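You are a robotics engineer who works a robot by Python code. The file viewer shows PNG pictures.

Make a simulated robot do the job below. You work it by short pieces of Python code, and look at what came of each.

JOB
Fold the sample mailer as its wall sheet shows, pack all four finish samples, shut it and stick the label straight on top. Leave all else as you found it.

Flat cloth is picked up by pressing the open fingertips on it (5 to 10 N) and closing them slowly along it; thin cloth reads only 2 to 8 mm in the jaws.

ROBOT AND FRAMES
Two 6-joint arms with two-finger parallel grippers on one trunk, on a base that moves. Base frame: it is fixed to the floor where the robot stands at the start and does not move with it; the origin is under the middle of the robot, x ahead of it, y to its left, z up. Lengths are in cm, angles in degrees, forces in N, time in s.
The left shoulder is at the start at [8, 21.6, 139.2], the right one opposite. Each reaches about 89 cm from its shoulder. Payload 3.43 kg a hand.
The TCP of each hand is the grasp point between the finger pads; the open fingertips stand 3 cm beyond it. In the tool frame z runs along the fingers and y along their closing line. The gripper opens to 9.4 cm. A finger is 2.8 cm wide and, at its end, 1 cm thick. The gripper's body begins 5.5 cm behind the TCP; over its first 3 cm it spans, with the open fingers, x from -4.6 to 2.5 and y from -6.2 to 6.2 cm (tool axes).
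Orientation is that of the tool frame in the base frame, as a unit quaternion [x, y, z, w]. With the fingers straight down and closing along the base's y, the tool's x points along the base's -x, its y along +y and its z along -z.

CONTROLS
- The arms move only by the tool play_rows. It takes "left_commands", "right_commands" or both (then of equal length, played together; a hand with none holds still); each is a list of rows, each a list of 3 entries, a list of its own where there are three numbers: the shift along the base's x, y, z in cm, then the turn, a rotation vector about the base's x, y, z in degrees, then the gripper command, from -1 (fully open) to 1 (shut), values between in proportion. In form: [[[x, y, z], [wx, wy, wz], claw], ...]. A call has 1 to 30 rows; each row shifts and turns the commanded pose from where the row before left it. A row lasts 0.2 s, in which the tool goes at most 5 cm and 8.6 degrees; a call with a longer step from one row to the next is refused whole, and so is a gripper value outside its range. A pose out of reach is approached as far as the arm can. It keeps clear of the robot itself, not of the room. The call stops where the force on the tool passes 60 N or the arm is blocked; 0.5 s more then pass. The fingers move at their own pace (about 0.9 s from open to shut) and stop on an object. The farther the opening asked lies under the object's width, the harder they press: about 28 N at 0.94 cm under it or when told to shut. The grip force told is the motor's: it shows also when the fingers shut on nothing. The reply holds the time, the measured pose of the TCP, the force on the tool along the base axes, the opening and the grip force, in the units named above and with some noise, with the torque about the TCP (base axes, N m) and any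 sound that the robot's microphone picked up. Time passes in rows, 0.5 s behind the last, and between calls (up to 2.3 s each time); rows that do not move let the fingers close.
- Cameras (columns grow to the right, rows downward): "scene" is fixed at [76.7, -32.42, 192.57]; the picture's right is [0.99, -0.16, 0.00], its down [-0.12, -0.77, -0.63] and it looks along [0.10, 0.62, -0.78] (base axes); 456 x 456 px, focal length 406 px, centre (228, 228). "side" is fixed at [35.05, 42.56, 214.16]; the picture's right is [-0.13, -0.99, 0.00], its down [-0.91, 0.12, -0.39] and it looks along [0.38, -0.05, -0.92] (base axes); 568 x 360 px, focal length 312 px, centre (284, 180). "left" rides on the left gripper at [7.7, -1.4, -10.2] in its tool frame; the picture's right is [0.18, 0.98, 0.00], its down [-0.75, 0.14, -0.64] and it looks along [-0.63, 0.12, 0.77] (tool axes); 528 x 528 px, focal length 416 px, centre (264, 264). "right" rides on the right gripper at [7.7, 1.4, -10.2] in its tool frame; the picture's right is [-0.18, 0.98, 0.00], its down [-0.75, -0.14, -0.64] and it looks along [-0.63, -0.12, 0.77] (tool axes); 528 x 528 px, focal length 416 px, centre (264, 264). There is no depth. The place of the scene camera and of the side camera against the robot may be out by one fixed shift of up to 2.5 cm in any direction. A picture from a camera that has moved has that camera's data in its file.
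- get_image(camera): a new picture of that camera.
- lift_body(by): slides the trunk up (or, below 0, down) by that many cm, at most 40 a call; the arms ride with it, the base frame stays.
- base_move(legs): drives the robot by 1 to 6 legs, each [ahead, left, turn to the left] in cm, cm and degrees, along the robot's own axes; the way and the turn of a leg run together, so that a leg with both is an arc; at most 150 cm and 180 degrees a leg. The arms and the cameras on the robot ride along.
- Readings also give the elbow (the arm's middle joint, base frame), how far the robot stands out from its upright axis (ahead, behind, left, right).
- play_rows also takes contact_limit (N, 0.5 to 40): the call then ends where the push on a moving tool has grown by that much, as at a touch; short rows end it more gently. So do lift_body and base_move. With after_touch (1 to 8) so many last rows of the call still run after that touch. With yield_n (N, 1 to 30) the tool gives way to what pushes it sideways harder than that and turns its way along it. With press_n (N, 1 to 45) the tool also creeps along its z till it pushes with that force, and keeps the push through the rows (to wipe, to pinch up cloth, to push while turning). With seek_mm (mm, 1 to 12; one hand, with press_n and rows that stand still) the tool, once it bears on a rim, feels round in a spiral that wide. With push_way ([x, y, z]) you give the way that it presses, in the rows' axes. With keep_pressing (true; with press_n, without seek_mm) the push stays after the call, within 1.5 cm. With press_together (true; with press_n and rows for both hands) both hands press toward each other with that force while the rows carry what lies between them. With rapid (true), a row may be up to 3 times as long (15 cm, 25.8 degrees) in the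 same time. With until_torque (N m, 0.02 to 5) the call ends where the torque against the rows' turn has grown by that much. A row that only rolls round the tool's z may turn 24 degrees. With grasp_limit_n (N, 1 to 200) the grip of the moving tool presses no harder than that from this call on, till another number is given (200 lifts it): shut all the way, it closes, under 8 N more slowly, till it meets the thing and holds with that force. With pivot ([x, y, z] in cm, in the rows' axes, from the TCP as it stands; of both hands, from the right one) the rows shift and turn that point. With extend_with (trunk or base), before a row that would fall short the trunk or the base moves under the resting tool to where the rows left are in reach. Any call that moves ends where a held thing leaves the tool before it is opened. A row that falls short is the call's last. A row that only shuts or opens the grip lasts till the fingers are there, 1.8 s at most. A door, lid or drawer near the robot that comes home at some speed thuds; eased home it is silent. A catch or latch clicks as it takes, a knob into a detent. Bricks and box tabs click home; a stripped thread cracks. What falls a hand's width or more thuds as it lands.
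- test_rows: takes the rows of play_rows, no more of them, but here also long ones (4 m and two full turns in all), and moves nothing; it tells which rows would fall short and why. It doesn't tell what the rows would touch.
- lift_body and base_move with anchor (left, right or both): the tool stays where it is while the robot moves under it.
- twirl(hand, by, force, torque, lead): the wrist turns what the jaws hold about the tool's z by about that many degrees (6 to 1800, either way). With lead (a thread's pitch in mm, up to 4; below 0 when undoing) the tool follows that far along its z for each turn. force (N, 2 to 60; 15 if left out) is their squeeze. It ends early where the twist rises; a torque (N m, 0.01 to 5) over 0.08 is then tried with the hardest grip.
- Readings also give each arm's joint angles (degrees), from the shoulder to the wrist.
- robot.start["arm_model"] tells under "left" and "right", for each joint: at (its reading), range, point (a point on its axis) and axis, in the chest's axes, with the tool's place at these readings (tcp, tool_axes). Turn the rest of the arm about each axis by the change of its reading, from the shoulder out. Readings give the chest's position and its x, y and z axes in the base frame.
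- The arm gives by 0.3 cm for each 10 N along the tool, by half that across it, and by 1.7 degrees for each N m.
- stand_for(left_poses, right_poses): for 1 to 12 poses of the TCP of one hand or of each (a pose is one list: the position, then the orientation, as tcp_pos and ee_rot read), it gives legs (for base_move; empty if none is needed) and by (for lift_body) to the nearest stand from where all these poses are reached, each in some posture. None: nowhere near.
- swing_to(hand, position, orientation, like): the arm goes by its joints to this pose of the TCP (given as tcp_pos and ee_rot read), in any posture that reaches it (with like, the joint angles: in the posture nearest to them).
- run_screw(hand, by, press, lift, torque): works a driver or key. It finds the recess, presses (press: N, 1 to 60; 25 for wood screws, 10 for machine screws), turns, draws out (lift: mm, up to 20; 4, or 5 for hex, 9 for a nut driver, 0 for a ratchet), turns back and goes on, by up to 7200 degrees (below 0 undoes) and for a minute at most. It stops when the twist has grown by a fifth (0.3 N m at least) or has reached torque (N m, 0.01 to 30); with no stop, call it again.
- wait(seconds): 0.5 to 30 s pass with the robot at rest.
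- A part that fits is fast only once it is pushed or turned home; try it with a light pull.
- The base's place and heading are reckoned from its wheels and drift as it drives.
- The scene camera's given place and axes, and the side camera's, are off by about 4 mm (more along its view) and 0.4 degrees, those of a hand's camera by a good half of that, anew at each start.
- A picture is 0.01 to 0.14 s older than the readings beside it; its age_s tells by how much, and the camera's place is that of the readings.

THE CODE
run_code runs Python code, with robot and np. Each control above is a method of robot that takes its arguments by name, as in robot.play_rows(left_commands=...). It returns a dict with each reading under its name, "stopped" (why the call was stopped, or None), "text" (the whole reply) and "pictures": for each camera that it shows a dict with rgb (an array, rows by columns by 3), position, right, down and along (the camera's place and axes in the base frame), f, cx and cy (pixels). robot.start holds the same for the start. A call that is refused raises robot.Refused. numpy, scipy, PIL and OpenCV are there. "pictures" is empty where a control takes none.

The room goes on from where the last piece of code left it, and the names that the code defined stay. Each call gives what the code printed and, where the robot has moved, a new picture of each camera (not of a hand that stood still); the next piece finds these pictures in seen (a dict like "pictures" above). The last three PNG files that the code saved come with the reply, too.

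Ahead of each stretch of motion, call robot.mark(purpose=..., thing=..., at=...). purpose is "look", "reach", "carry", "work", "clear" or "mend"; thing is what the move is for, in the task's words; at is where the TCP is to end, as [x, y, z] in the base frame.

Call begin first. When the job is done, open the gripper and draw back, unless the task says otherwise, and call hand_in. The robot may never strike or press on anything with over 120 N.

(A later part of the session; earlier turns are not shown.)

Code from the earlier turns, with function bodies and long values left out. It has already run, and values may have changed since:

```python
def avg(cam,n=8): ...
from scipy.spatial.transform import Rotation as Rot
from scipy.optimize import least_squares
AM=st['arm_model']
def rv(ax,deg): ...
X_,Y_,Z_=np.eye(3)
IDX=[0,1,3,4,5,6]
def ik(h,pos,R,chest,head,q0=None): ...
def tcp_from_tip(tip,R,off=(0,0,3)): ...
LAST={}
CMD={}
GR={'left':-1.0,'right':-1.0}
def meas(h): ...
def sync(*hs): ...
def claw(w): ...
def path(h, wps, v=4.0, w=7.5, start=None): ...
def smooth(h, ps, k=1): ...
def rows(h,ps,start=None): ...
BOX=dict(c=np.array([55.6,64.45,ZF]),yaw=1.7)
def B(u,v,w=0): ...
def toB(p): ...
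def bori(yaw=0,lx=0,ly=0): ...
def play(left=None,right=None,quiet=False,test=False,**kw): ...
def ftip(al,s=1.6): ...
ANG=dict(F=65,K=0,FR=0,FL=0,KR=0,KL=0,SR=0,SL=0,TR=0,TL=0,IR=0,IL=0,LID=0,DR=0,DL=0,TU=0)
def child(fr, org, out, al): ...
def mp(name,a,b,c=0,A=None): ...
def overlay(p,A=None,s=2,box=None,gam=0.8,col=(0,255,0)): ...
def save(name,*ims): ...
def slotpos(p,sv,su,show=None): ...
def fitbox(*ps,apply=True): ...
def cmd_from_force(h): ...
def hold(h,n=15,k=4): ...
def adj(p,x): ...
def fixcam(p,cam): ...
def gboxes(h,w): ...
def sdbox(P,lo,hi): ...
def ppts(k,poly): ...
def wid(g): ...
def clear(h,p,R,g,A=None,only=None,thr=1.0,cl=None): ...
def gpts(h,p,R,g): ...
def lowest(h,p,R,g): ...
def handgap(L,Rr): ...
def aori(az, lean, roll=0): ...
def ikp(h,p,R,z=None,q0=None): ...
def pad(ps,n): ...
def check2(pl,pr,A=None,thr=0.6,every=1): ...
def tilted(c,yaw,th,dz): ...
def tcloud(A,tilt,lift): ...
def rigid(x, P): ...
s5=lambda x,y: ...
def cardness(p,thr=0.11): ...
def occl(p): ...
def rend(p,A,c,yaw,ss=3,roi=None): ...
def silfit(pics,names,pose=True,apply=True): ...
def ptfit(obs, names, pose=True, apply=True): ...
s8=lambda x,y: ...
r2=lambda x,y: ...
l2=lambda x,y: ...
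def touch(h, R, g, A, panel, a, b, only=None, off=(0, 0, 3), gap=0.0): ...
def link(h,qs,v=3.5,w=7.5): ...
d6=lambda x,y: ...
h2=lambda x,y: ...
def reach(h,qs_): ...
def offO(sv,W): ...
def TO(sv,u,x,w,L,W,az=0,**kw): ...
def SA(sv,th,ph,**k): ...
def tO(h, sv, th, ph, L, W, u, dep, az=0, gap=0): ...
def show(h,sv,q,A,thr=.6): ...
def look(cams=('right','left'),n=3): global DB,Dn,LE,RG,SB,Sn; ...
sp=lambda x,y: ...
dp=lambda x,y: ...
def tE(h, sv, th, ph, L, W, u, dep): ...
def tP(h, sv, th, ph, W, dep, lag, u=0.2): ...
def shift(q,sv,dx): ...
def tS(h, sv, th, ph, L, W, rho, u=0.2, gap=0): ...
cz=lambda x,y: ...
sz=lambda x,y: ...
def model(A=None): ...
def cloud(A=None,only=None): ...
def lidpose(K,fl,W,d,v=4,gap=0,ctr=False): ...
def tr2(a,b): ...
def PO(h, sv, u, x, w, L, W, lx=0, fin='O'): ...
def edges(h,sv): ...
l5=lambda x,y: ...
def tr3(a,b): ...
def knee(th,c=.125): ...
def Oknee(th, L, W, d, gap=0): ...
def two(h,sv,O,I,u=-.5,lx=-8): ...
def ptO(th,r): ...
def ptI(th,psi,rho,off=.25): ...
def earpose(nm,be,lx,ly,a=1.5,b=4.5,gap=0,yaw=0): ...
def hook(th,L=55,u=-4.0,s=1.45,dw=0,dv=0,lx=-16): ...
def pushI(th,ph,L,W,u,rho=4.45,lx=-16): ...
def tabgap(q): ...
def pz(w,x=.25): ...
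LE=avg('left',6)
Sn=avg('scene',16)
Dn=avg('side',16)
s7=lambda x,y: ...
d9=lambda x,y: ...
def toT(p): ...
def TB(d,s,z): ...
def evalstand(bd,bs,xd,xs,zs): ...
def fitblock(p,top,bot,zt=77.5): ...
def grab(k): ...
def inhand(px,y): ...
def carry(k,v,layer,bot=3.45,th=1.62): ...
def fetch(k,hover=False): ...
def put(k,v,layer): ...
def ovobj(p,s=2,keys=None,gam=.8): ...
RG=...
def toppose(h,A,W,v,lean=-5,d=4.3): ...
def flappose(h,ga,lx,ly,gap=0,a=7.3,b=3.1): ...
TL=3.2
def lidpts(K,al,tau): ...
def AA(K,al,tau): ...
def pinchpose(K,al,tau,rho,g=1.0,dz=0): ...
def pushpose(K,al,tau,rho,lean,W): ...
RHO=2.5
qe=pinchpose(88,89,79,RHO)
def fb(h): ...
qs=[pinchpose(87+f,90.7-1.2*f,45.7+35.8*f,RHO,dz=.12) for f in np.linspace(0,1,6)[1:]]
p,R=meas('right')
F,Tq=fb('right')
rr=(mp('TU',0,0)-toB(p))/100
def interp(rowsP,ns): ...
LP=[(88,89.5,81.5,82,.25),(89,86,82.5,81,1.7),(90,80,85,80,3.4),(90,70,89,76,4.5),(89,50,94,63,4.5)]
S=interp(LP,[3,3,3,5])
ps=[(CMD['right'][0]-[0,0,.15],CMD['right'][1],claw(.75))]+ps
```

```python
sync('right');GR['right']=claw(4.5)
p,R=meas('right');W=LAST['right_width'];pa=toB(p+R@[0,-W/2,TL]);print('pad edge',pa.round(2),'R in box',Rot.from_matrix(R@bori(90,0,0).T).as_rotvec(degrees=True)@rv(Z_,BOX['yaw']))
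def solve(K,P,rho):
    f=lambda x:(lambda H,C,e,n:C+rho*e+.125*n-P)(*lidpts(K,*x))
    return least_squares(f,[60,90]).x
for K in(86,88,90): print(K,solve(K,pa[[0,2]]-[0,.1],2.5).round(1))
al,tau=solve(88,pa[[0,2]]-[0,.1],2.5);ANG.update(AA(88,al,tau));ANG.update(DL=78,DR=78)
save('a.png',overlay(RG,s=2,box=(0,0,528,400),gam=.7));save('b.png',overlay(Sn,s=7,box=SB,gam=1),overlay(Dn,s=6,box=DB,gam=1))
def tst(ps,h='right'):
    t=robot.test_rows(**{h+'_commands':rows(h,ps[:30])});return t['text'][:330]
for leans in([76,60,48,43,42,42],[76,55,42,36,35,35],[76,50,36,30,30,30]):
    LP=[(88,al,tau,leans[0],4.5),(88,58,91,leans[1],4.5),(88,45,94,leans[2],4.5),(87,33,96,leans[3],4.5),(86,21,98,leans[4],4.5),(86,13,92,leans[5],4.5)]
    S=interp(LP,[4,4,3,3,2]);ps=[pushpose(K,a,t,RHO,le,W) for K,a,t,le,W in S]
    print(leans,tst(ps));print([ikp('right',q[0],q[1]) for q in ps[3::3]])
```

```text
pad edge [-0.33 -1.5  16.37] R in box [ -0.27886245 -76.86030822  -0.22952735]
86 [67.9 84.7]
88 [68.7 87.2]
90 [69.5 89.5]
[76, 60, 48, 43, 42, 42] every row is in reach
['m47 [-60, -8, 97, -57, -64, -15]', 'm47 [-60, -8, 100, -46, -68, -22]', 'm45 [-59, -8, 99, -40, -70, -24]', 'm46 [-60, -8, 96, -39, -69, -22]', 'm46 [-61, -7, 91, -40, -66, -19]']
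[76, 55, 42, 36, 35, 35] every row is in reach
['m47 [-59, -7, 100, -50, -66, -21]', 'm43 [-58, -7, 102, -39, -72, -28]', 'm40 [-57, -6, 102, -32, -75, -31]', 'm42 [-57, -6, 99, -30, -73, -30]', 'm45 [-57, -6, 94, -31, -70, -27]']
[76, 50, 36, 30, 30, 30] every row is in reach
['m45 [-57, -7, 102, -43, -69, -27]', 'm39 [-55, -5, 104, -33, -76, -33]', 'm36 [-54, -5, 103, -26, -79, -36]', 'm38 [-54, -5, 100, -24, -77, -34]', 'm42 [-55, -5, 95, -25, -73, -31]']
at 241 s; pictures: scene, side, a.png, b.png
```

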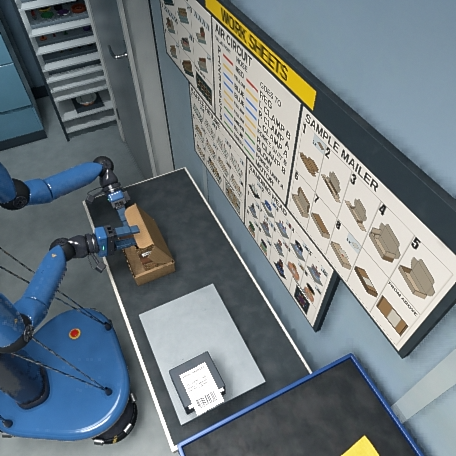

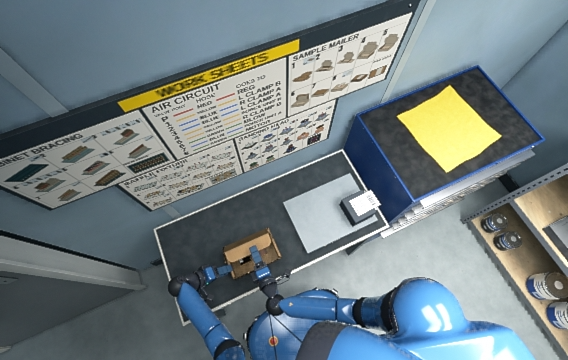

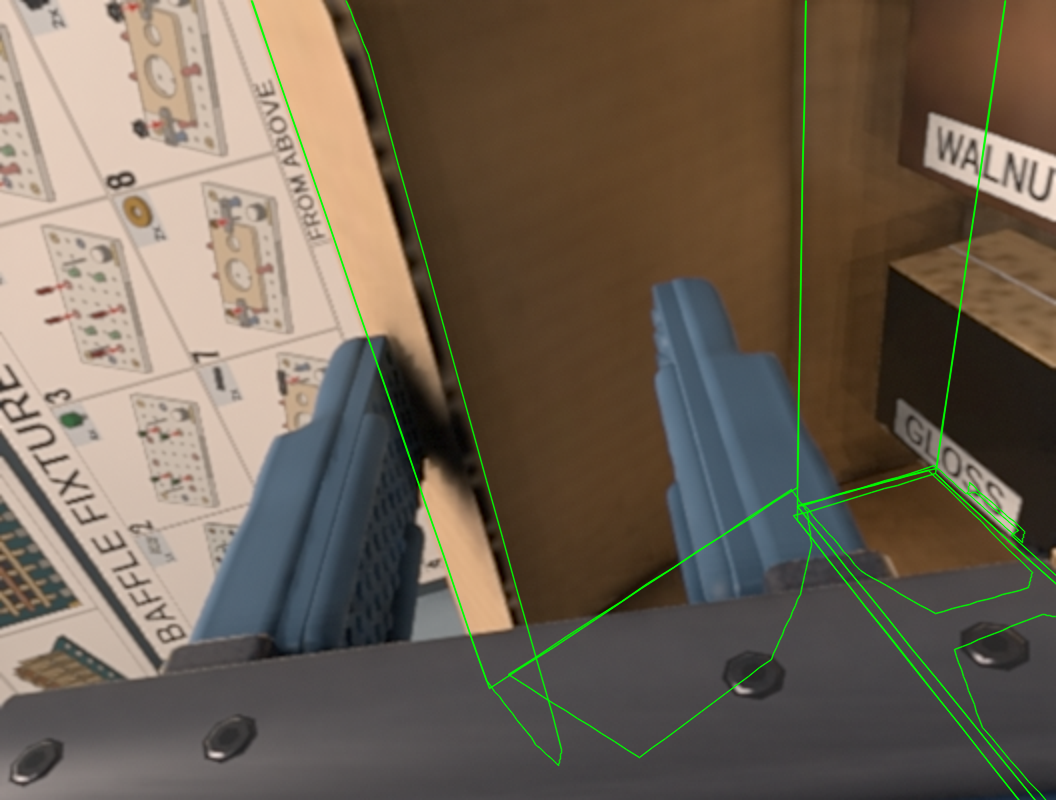

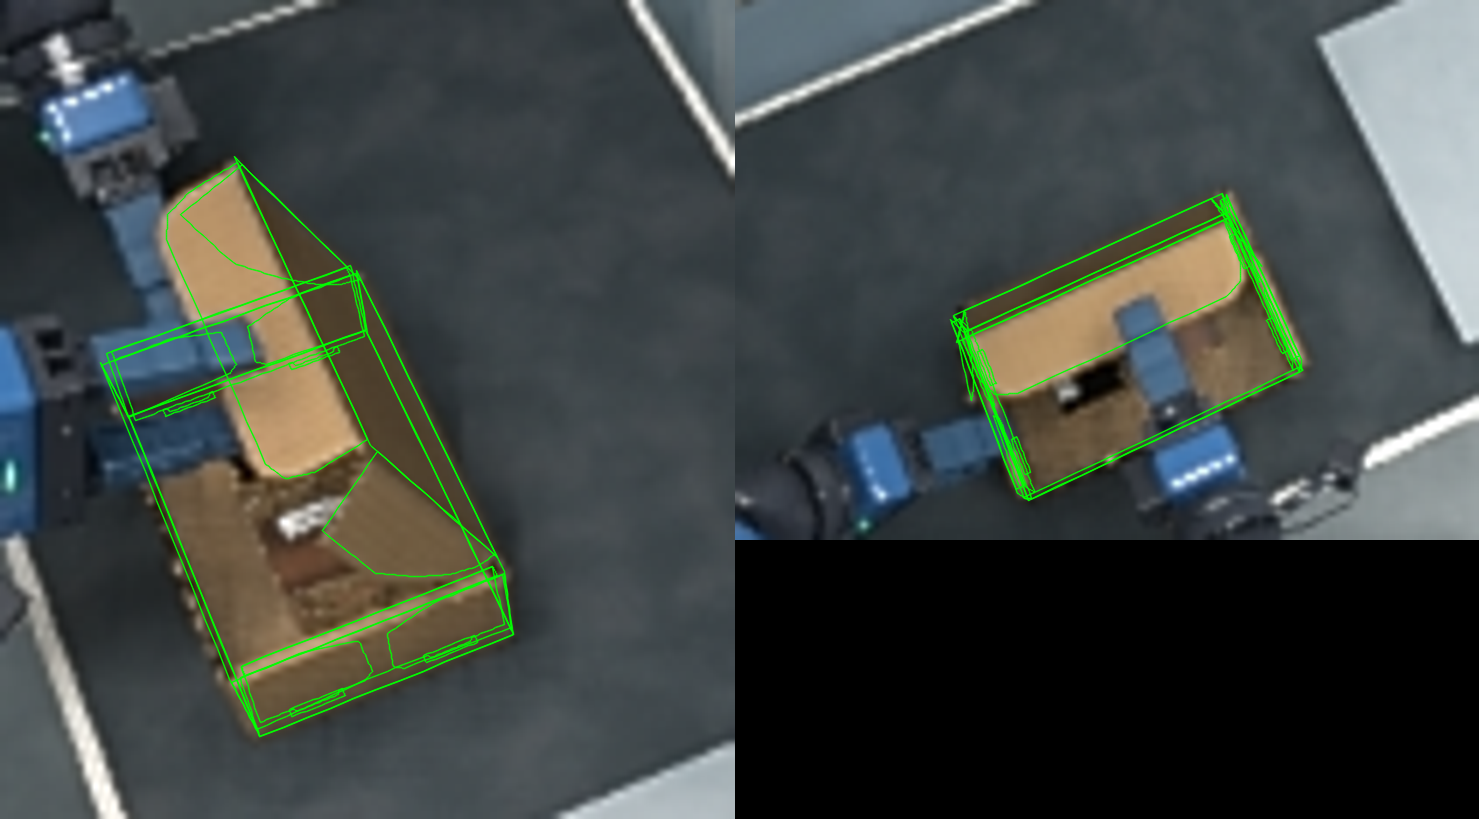

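```python
CMD['right']=(cmd_from_force('right'),bori(90,-76.5,0))
LP=[(88,al,tau+1.5,76.5,4.5),(88,58,92,60,4.5),(88,45,95,48,4.5),(87,38,96,45,4.5)]
S=interp(LP,[4,4,2]);ps=[pushpose(K,a,t,RHO,le,W) for K,a,t,le,W in S]
print(np.round([np.linalg.norm(x[0]) for x in rows('right',ps)],1))
robot.mark(purpose='work',thing='mailer: shut the lid',at=[float(x) for x in ps[-1][0]])
if play(right=ps,test=True):
    r=play(right=ps,contact_limit=8)
print(fb('left'),fb('right'))
ANG.update(AA(87,38,94));ANG.update(DL=86,DR=86);look()
```

```text
[0.7 0.6 0.5 0.5 0.6 0.6 0.6 0.6 0.7 0.7]
right tcp [51.96 51.47 85.45] tipB [-6.51 -1.56  9.42] err [ 0.06 -0.09 -0.05] 0.3deg F [-0.1, -0.1, -0.6] T [0.03, -0.01, 0.0] w 4.52 gf 0.0 q [-59, -8, 0, 100, -40, -71, -24]
    clock: 244.4
(array([-4. ,  0.9, 27.5]), array([-0.86,  0.35, -0.15])) (array([-0.1, -0.1, -0.6]), array([ 0.03, -0.02,  0.  ]))
at 244 s; pictures: scene, right, side, a.png, c.png, b.png
```

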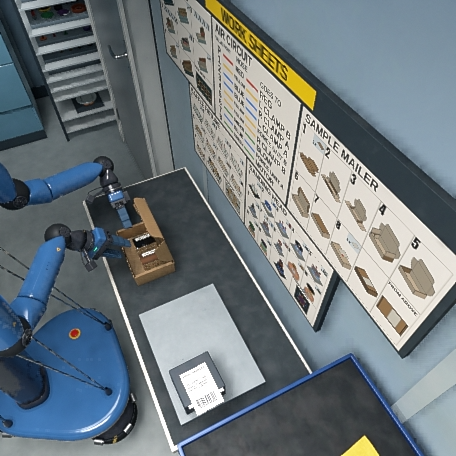

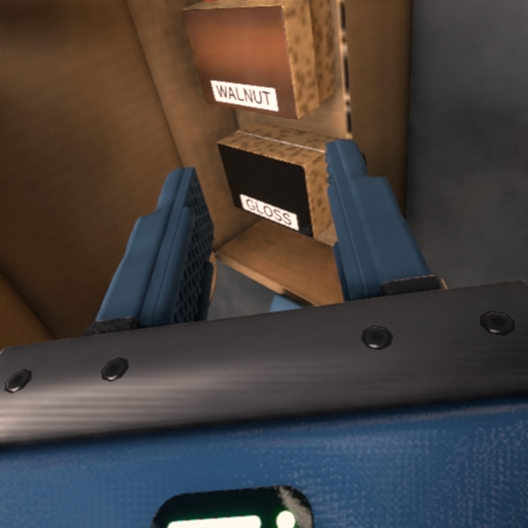

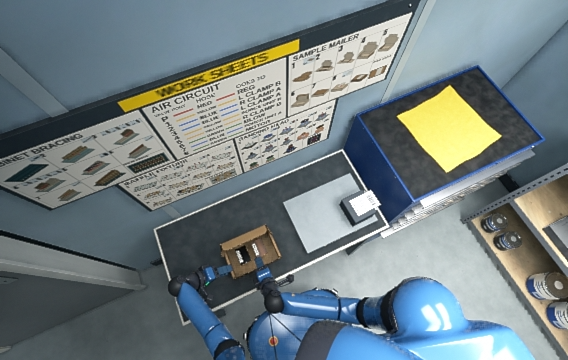

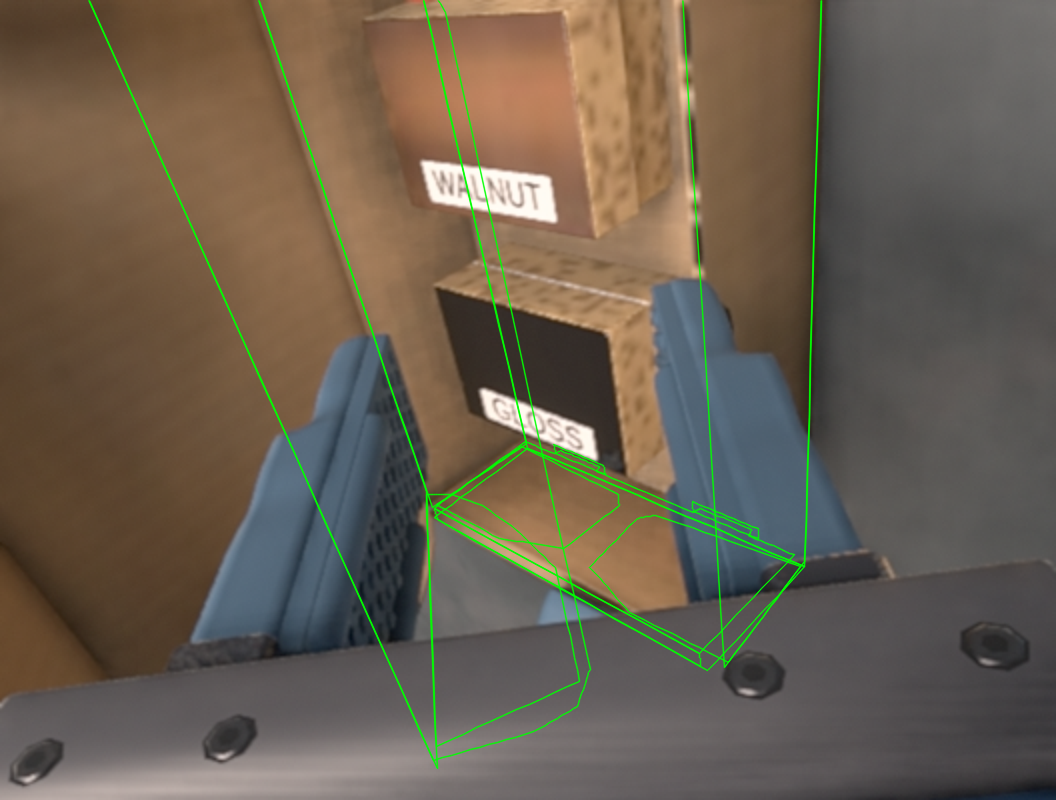

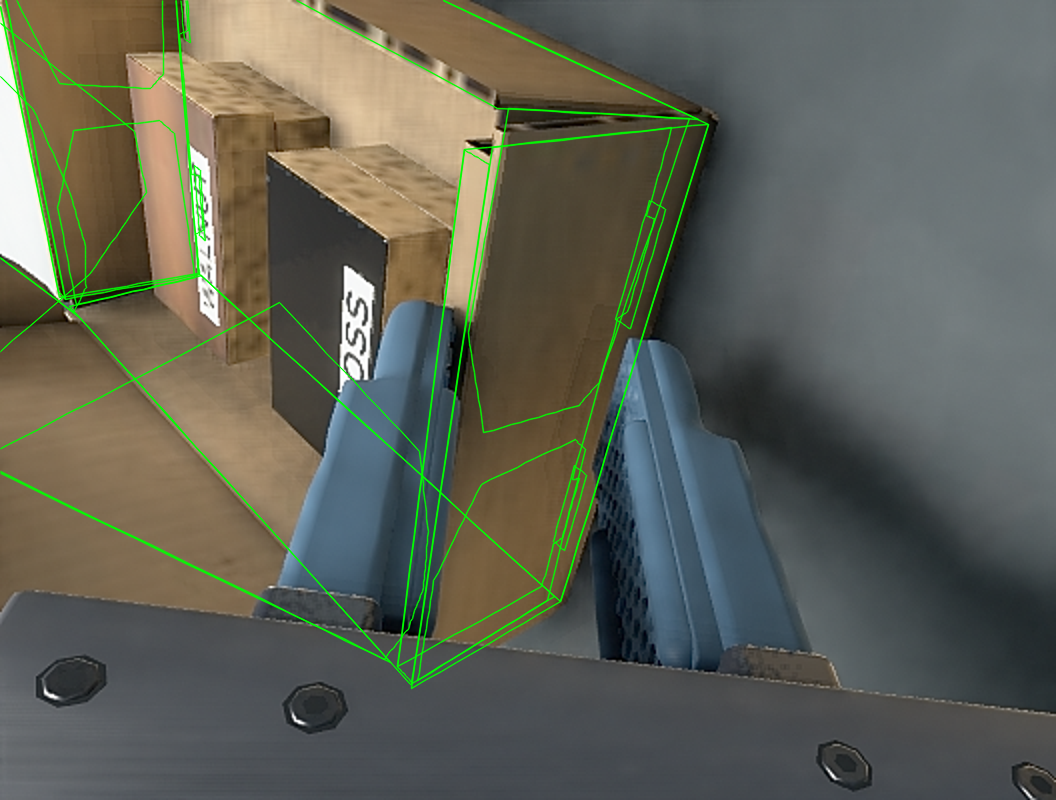

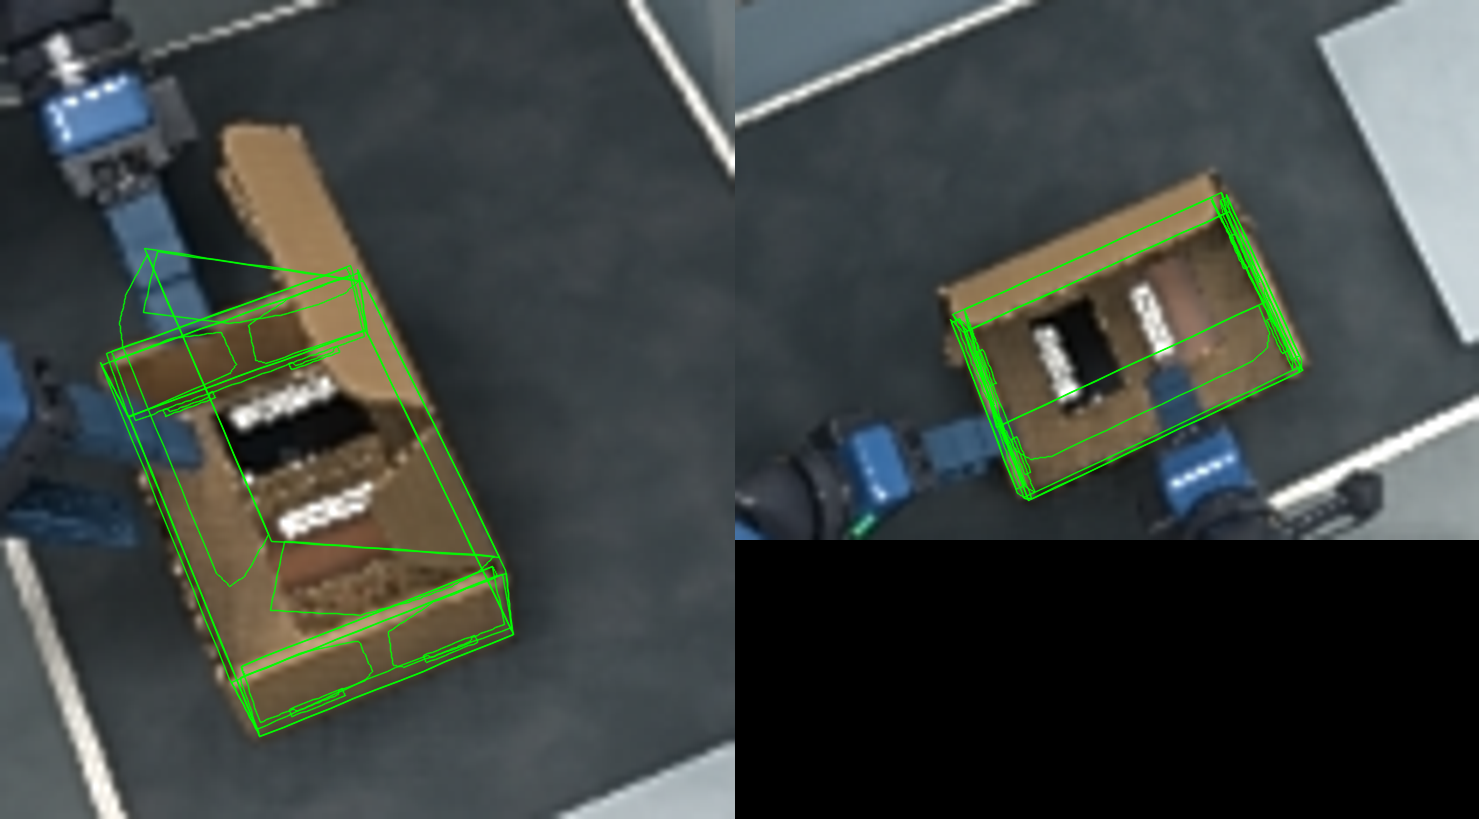

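```python
ANG.update(AA(86,80,52));ANG.update(DL=77,DR=77)
Sn=avg('scene',8);Dn=avg('side',8)
save('a.png',overlay(Sn,s=8,box=SB,gam=.8),overlay(Sn,False,s=8,box=SB,gam=.8))
save('b.png',overlay(Dn,s=7,box=DB,gam=.8),overlay(Dn,False,s=7,box=DB,gam=.8))
save('c.png',overlay(RG,s=2,box=(0,0,528,400),gam=.7),overlay(LE,s=2,box=(0,0,300,400),gam=.6))
```

```text
at 244 s; pictures: a.png, b.png, c.png
```

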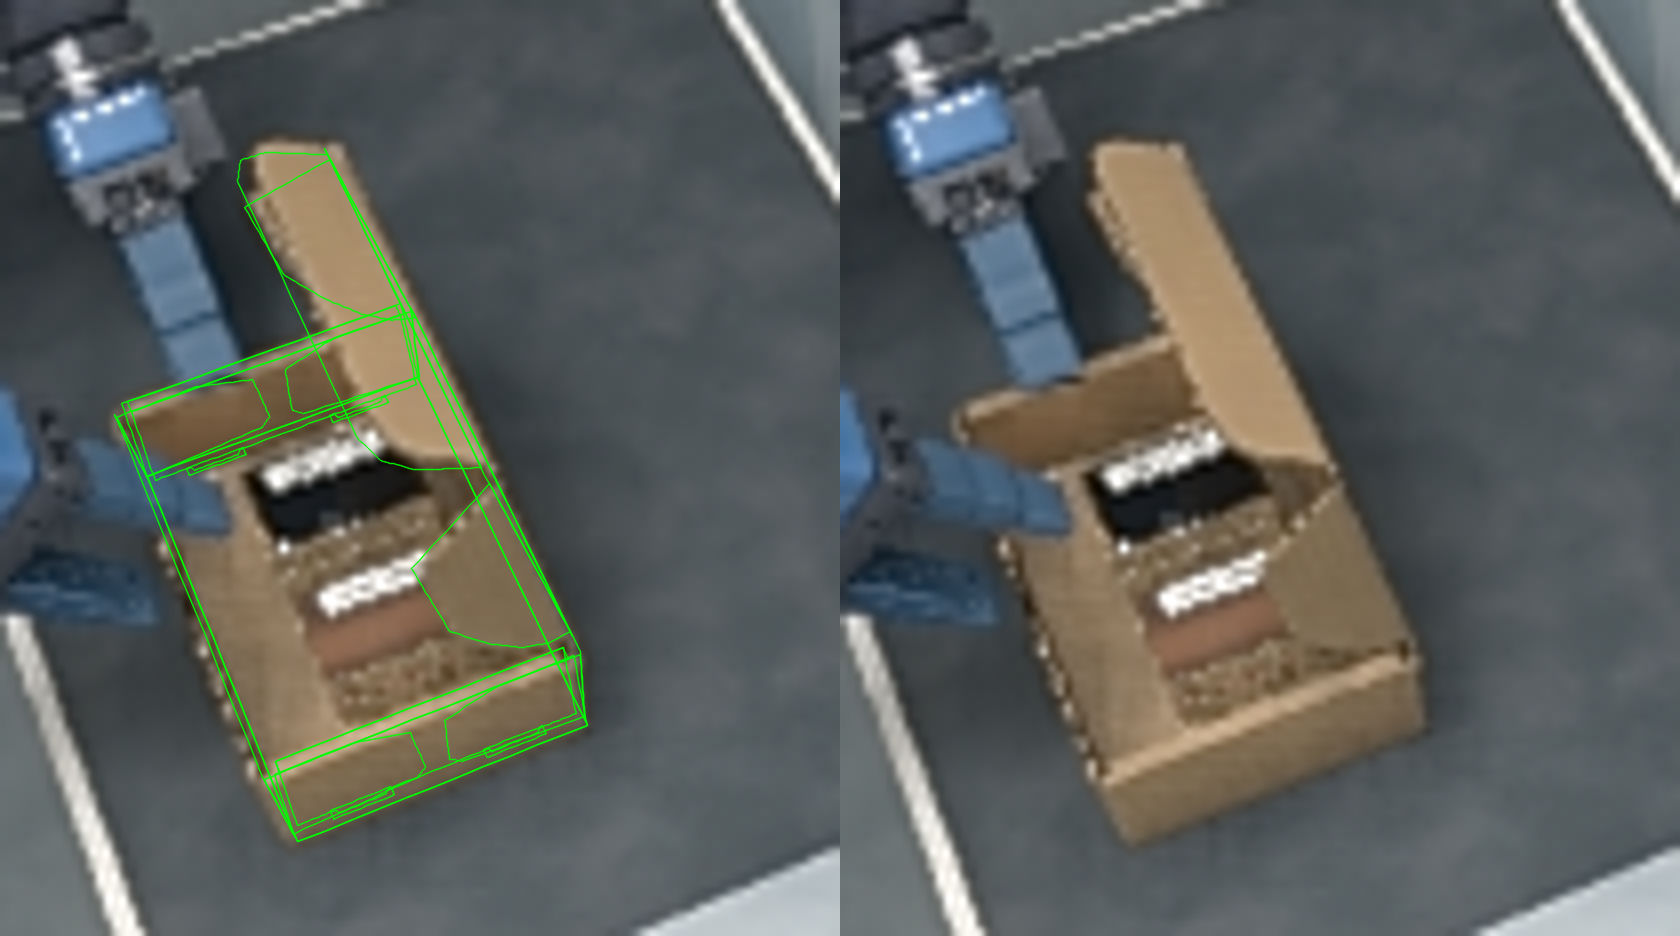

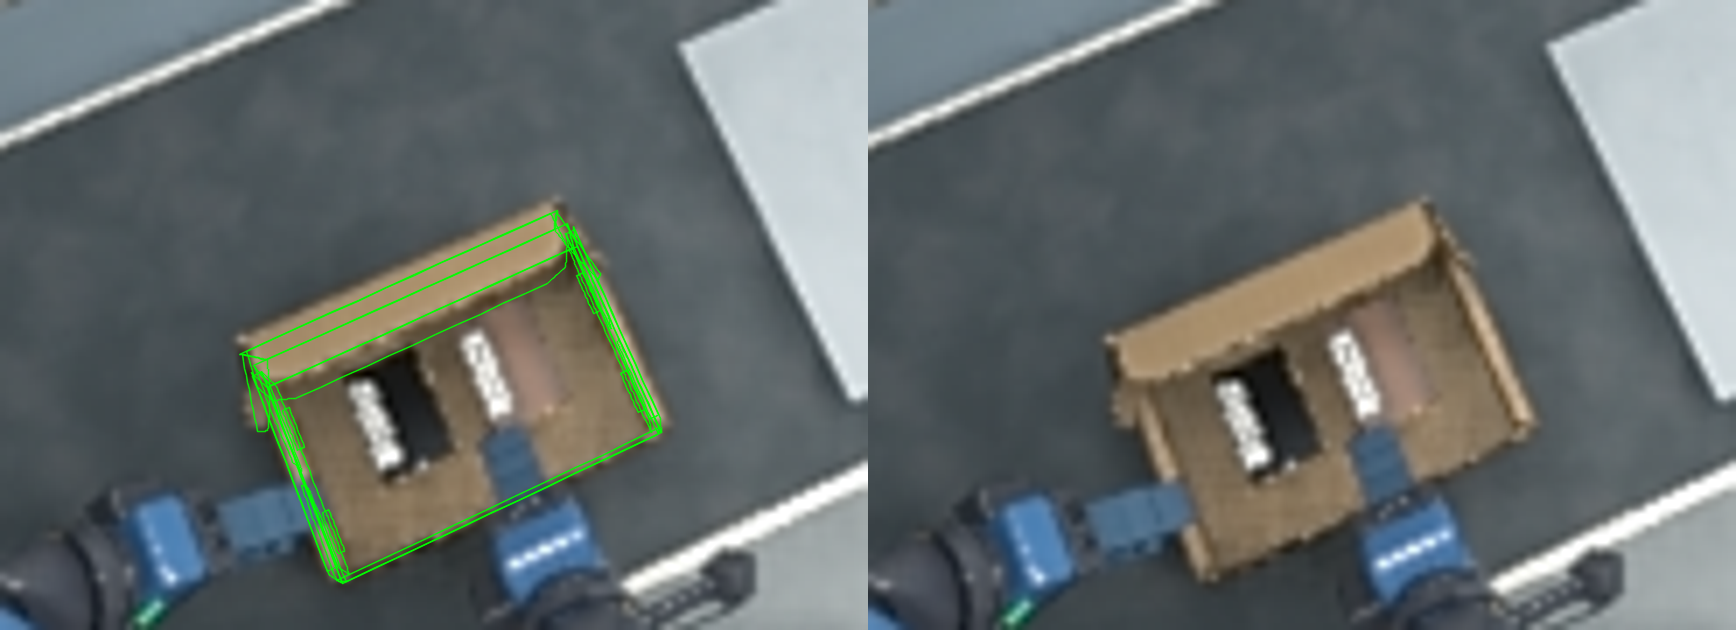

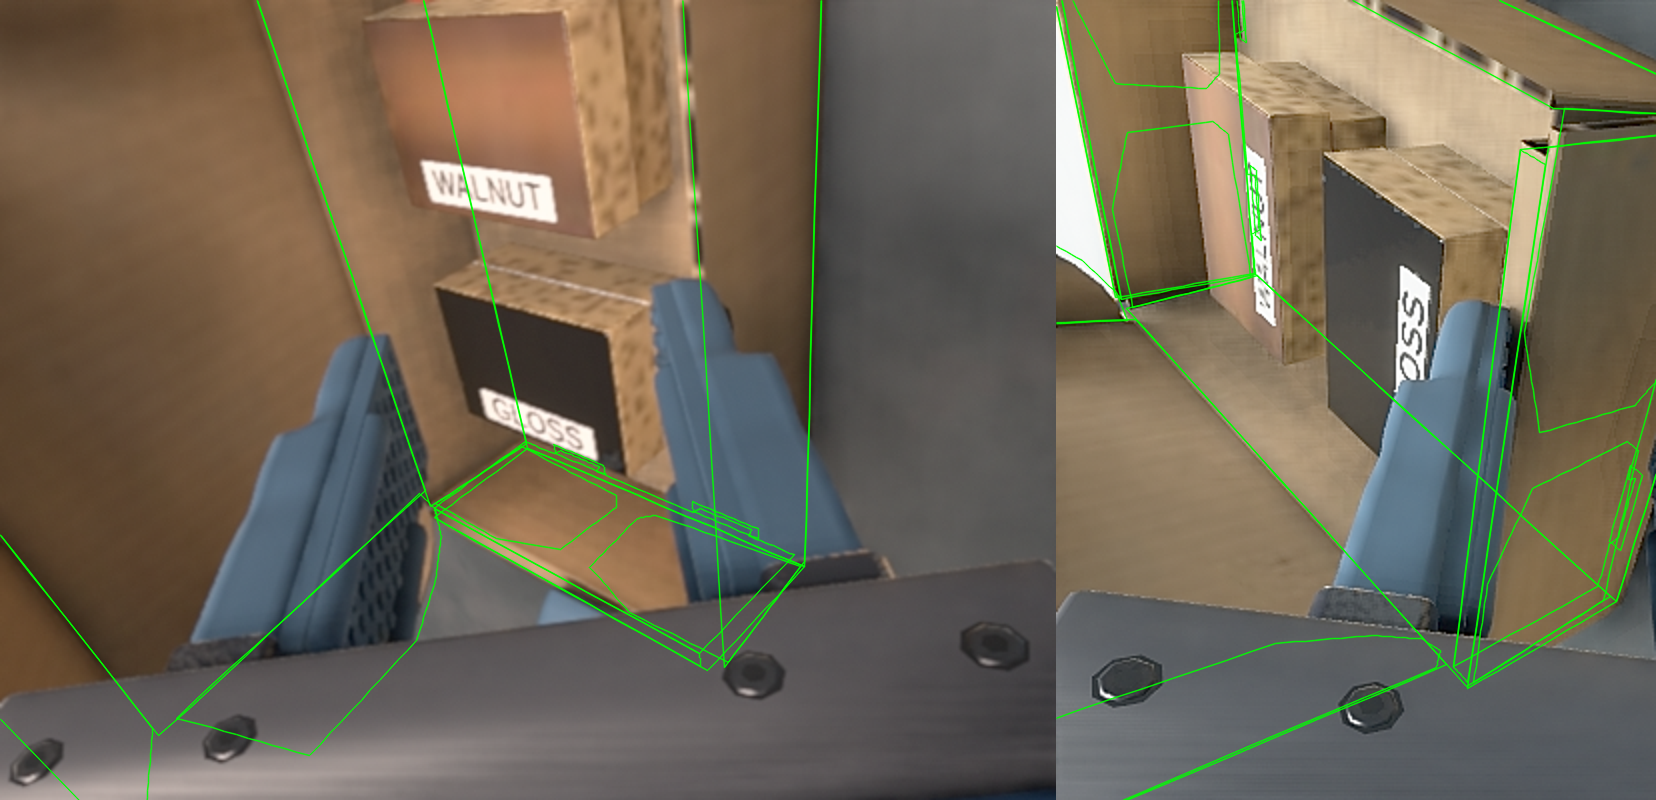

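```python
ims=[];ims2=[]
for al,tau,dl in[(82.5,46,77),(82.5,46,68)]:
    A=AA(86,al,tau);A.update(DL=dl,DR=dl)
    ims.append(overlay(Sn,A,s=10,box=(SB[0]+20,SB[1]+10,SB[0]+85,SB[1]+95),gam=.8));ims2.append(overlay(Dn,A,s=10,box=(DB[0]+28,DB[1]+22,DB[0]+98,DB[1]+70),gam=.8))
save('a.png',*ims,overlay(Sn,False,s=10,box=(SB[0]+20,SB[1]+10,SB[0]+85,SB[1]+95),gam=.8));save('b.png',*ims2,overlay(Dn,False,s=10,box=(DB[0]+28,DB[1]+22,DB[0]+98,DB[1]+70),gam=.8))
A=AA(86,82.5,46)
save('c.png',overlay(RG,A,s=6,box=(170,220,290,340),gam=.6),overlay(LE,A,s=8,box=(0,100,70,190),gam=.5))
```

```text
at 244 s; pictures: a.png, c.png
```

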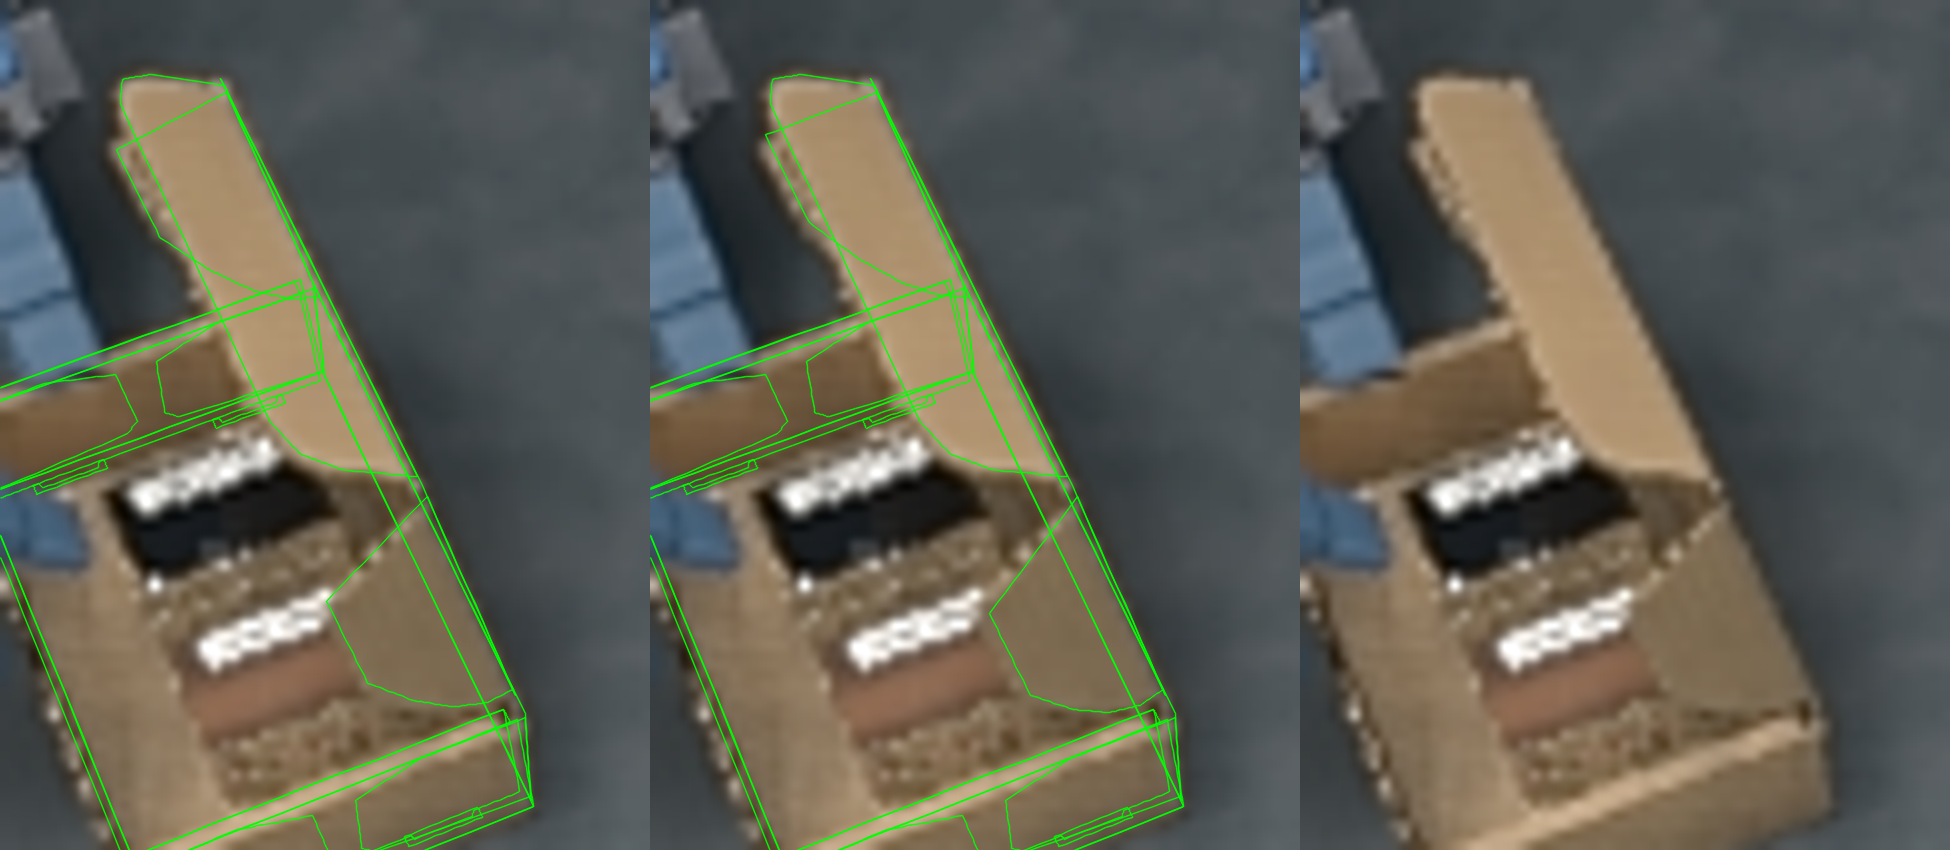

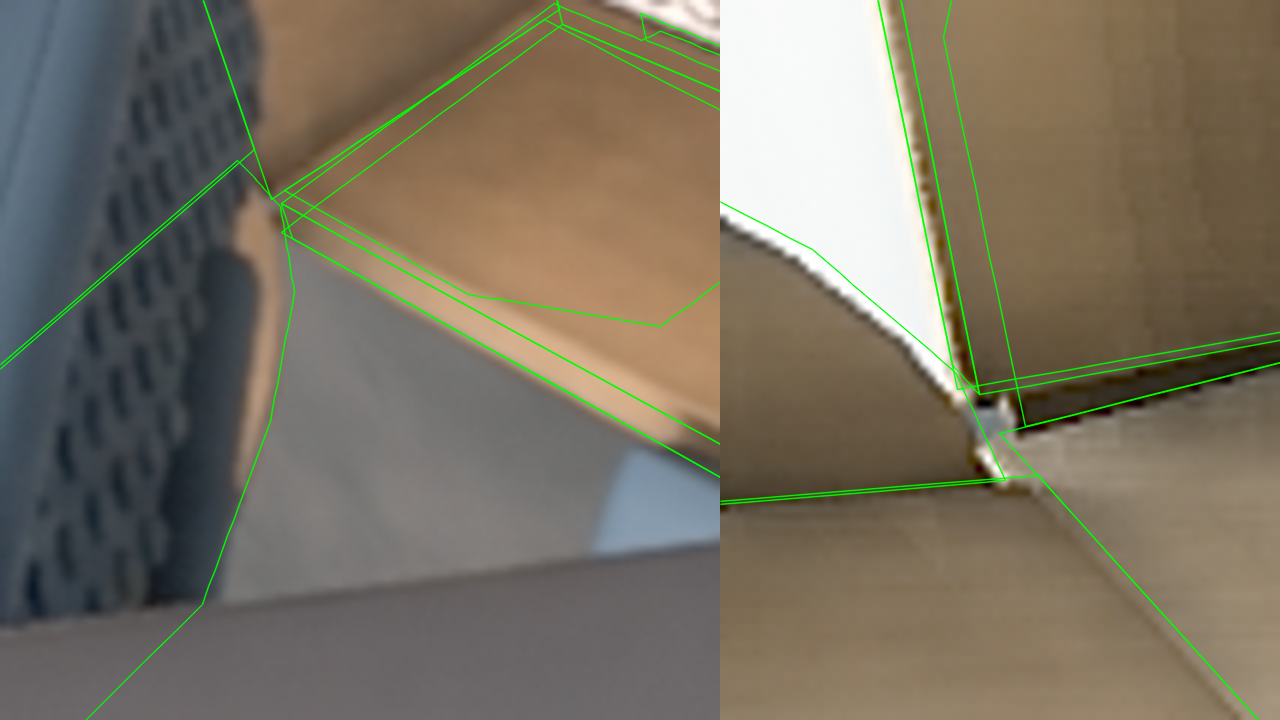

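```python
ANG.update(AA(86,82.5,46));ANG.update(DL=76,DR=76)
print(np.array(AM['right']['range'])[IDX].tolist())
def gboxes(h,w):
    cy=-1.4 if h=='left' else 1.4;o=w/2
    return dict(fp=((-1.38,o,.5),(1.38,o+1.05,2.6)),fm=((-1.38,-o-1.05,.5),(1.38,-o,2.6)),fpt=((-1.38,o,2.6),(1.38,o+.7,3.2)),fmt=((-1.38,-o-.7,2.6),(1.38,-o,3.2)),fp2=((-1.45,o-.2,-5.5),(1.45,o+1.45,.5)),fm2=((-1.45,-o-1.45,-5.5),(1.45,-o+.2,.5)),
      body=((-4.6,-6.2,-8.5),(2.5,6.2,-5.5)),neck=((-4.6,-4.5,-17),(3.5,4.5,-8.5)),ball=((-3.8,-3.8,-24.3),(3.8,3.8,-17)),cam=((6.3,cy-2,-13.5),(10.6,cy+2,-9.2)),arm=((3.5,cy-1.2,-16),(8,cy+1.2,-12.5)))
def straddle(K,al,ga,be,W,vu=None,vl=-9.5,a=9.8,gap=0.0,flip=1):
    # upper fingertip on the lid's top at a; the lower fingertip at v=vl (or the upper one at v=vu)
    H,C,e,n=lidpts(K,al,0);ah=np.array([e[0],0,e[1]]);dh=-np.array([n[0],0,n[1]]);g,b=np.radians([ga,be])
    m=np.cos(g)*Y_+np.sin(g)*dh;z=np.cos(b)*m-np.sin(b)*ah;y=np.sin(g)*Y_-np.cos(g)*dh;x=np.cross(y,z)
    if vu is None: vu=vl+W*np.sin(g)
    P=np.array([H[0],vu,H[1]])+a*ah-(.125+gap)*dh
    tcp=P-(1.38*np.sign(be)*x+W/2*y+TL*z)
    return B(*tcp),rv(Z_,BOX['yaw'])@np.stack([flip*x,flip*y,z],1),claw(W)
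for flip in(1,-1):
  for ga,be in[(25,35),(22,45),(20,30)]:
    q=straddle(86,82.5,ga,be,3.2,flip=flip);print(flip,ga,be,'turn %.0f'%np.degrees(Rot.from_matrix(q[1]@CMD['right'][1].T).magnitude()),ikp('right',q[0],q[1],q0=[-10,30,0,70,0,-90,90*flip]),ikp('right',q[0],q[1]))
q0=[-10,30,0,70,0,-90,90]
for K,al,ga,be,W,kw in[(86,82.5,22,42,3.2,{}),(90,68,22,38,3.2,{}),(90,50,22,33,3.2,{}),(90,38,22,30,3.2,{}),(90,33,22,30,3.2,{}),(89,28,45,25,3.6,dict(vu=-8.3)),(88,20,60,20,4,dict(vu=-8.3)),(87,5,70,12,4.5,dict(vu=-8.3))]:
    q=straddle(K,al,ga,be,W,**kw);A=AA(K,al,46);A.update(DL=86,DR=94 if al>30 else 86)
    qq,e,mg=ik('right',q[0],q[1],LAST['chest position'],LAST['robot x, y, heading'][2],q0);q0=qq
    print(al,toB(q[0]).round(1),'e %.1f m %.0f'%(e,mg),qq[IDX].round().astype(int).tolist(),[c for c in clear('right',*q,A=A,thr=1.2) if c[1] not in('LID','DR')][:3],lowest('right',*q))
```

```text
[[-107.0, 107.0], [-66.0, 124.0], [2.0, 147.0], [-164.0, 164.0], [-115.0, 115.0], [-172.0, 172.0]]
1 25 35 turn 176 m13 [-1, 25, 61, 50, -102, 66] m13 [-1, 25, 61, 50, -102, 66]
1 22 45 turn 175 m14 [-3, 20, 74, 43, -101, 74] m14 [-3, 20, 74, 43, -101, 74]
1 20 30 turn 178 m15 [1, 23, 60, 55, -100, 67] m15 [1, 23, 60, -125, 100, -113]
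-1 25 35 turn 76 m13 [-1, 25, 61, 50, -102, -114] m13 [-1, 25, 61, 50, -102, -114]
-1 22 45 turn 67 m14 [-3, 20, 74, 43, -101, -106] m14 [-3, 20, 74, 43, -101, -106]
-1 20 30 turn 78 m15 [1, 23, 60, 55, -100, -113] m15 [1, 23, 60, 55, -100, -113]
82.5 [  5.4 -12.   15.8] e 0.0 m 14 [-2, 21, 72, 45, -101, 73] [] {'fp': 13.2, 'fm': 12.7, 'body': 15.7, 'cam': 26.6}
68 [  2.5 -12.   14.9] e 0.0 m 21 [-1, 11, 84, 47, -94, 63] [] {'fp': 12.8, 'fm': 11.3, 'body': 13.5, 'cam': 25.0}
50 [ -0.2 -12.1  12.9] e 0.0 m 31 [0, 1, 89, 51, -84, 46] [] {'fp': 11.6, 'fm': 9.0, 'body': 10.3, 'cam': 21.5}
38 [ -1.5 -12.1  11.3] e 0.0 m 38 [1, -3, 89, 56, -77, 31] [] {'fp': 10.4, 'fm': 7.3, 'body': 8.1, 'cam': 18.4}
33 [ -2.  -12.1  10.5] e 0.0 m 41 [1, -5, 89, 57, -74, 25] [] {'fp': 9.9, 'fm': 6.6, 'body': 7.3, 'cam': 17.1}
28 [ -1.5 -12.   10.8] e 0.0 m 30 [-4, 1, 91, 40, -85, 24] [] {'fp': 9.7, 'fm': 6.8, 'body': 10.4, 'cam': 18.5}
20 [ -1.6 -11.8  10.3] e 0.0 m 27 [-10, 2, 93, 27, -88, 21] [] {'fp': 8.9, 'fm': 6.5, 'body': 12.1, 'cam': 18.4}
5 [ -2.  -11.6   8.4] e 0.0 m 33 [-16, 0, 94, 17, -82, 18] [] {'fp': 6.6, 'fm': 4.7, 'body': 11.1, 'cam': 15.6}
at 244 s; pictures: none, as the robot has not moved
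```

```python
def sh(q,du=0,dv=0,dw=0,dz=0): return (q[0]+rv(Z_,BOX['yaw'])@np.array([du,dv,dw],float)+dz*q[1][:,2],q[1],q[2])
qS=straddle(86,82.5,22,42,3.2,flip=-1,vl=-10.1,gap=.5);qSh=sh(qS,dv=-3.0)
Rmid=lambda R0,R1,f:Rot.from_rotvec(f*Rot.from_matrix(R1@R0.T).as_rotvec()).as_matrix()@R0
R1=Rmid(CMD['right'][1],qSh[1],.62)
pr=path('right',[(tcp_from_tip(B(-3.5,-14.5,13),R1),R1,qSh[2]),qSh],v=3.2,w=7.5);pr=smooth('right',pr,2)
qL=PO('left',1,4.3,.33,5.5,38,2.6,-2,'I');qLh=sh(qL,dz=-2.2)
pm,Rm=meas('left');cl=cmd_from_force('left');print('left cmd',CMD['left'][0]-pm,cl-pm)
c0=(pm-np.array([0,0,.03*LAST['left_force'][2]]),CMD['left'][1]);CMDL=CMD['left'];CMD['left']=c0
up=(pm+np.array([0,0,.9])-1.3*Rm[:,2],CMD['left'][1],GR['left'])
pl=path('left',[(pm+[0,0,.2],None,None,dict(v=1.2)),(up[0],None,None,dict(v=1.6)),(qLh[0],qLh[1],qLh[2],dict(v=1.8))]);pl=smooth('left',pl,1)
pl=[(c0[0],c0[1],GR['left'])]*0+pl
check2(pl,pr,thr=.7);print(len(pl),len(pr),play(left=pl,right=pr,test=True))
print('final left',clear('left',*qL,thr=1.0),ikp('left',qL[0],qL[1]))
print('final right',clear('right',*qS,thr=1.0))
CMD['left']=CMDL
```

```text
left cmd [-0.04405115 -0.30324593 -0.55992232] [ 0.1365776  -0.19472067 -0.61359467]
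hand gap min 13.3
   left 0 [(-0.22, 'TL', 'fmt'), (-0.19, 'SL', 'fmt'), (0.01, 'IL', 'fmt')]
   left 1 [(0.47, 'TL', 'fmt'), (0.56, 'SL', 'fmt')]
   left 5 [(0.66, 'DL', 'fm'), (0.66, 'DL', 'fmt')]
   left 6 [(0.65, 'DL', 'fm'), (0.67, 'DL', 'fmt')]
   left 7 [(0.64, 'DL', 'fm'), (0.65, 'DL', 'fmt')]
left n 8 max err 0.00 min margin 17 [ 16.  14.   0.  72.  37. -94. -15.]
right n 11 max err 0.00 min margin 11 [   2.   22.    0.   70.   45. -104. -111.]
8 11 True
final left [(-0.28, 'DL', 'fm'), (-0.2, 'DL', 'fmt'), (-0.02, 'TL', 'fmt'), (0.08, 'IL', 'fmt'), (0.24, 'DL', 'fm2'), (0.33, 'SL', 'fmt'), (0.44, 'TL', 'fm'), (0.48, 'KL', 'fmt'), (0.55, 'SL', 'fm'), (0.66, 'IL', 'fm'), (0.94, 'KL', 'fm'), (0.94, 'LID', 'fm'), (0.98, 'DL', 'body'), (0.99, 'LID', 'fmt')] m24 [14, 14, 68, 37, -91, -16]
final right [(-0.13, 'DR', 'fpt'), (0.27, 'DR', 'fp'), (0.5, 'LID', 'fmt'), (0.67, 'LID', 'fm'), (0.82, 'DR', 'fmt'), (0.84, 'DR', 'fm')]
at 244 s; pictures: scene, side
```

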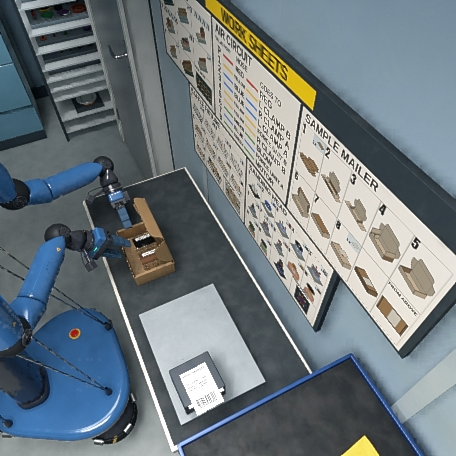

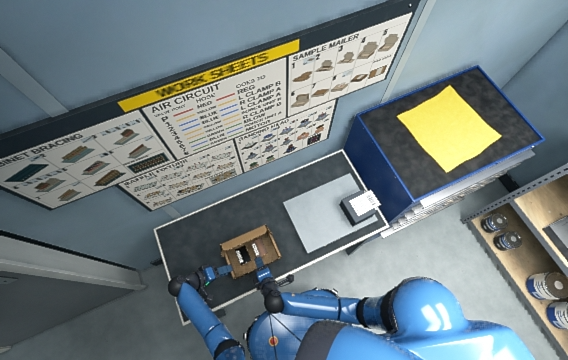

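```python
c=CMD['left'][0].copy();c[2]=pm[2]-.95;CMD['left']=(c,CMD['left'][1])
p1=c+[0,0,1.4]
pl=path('left',[(p1,None,None,dict(v=.8)),(p1+np.array([0,0,.3])-1.5*Rm[:,2],None,None,dict(v=1.0)),(qLh[0],qLh[1],qLh[2],dict(v=1.3))])
pl=pl[:1]+smooth('left',pl,1)[1:]
robot.mark(purpose='mend',thing='mailer: hold in both dust flaps',at=[float(x) for x in qS[0]])
r=play(left=pl,right=pr);edges('left',1)
look()
save('c.png',overlay(LE,s=2,gam=.6));save('a.png',overlay(RG,s=2,gam=.7))
```

```text
left tcp [59.05 70.94 82.64] tipB [ 4.19 12.97  6.37] err [-0.09  0.15 -0.05] 0.2deg F [0.3, -0.1, -0.8] T [0.0, -0.01, 0.01] w 2.61 gf 0.2 q [16, 14, 0, 72, 37, -94, -15]
right tcp [70.07 42.58 89.7 ] tipB [  5.3  -13.52  13.68] err [ 0.03  0.01 -0.08] 0.8deg F [0.1, 0.0, -0.5] T [-0.03, -0.01, 0.0] w 3.24 gf 0.0 q [2, 21, 0, 71, 44, -104, -111]
    clock: 247.7
O u 4.19 x -3.25 w 5.57 | I u 4.19 x -1.19 w 7.18
at 248 s; pictures: scene, right, left, side, b.png, c.png, a.png
```

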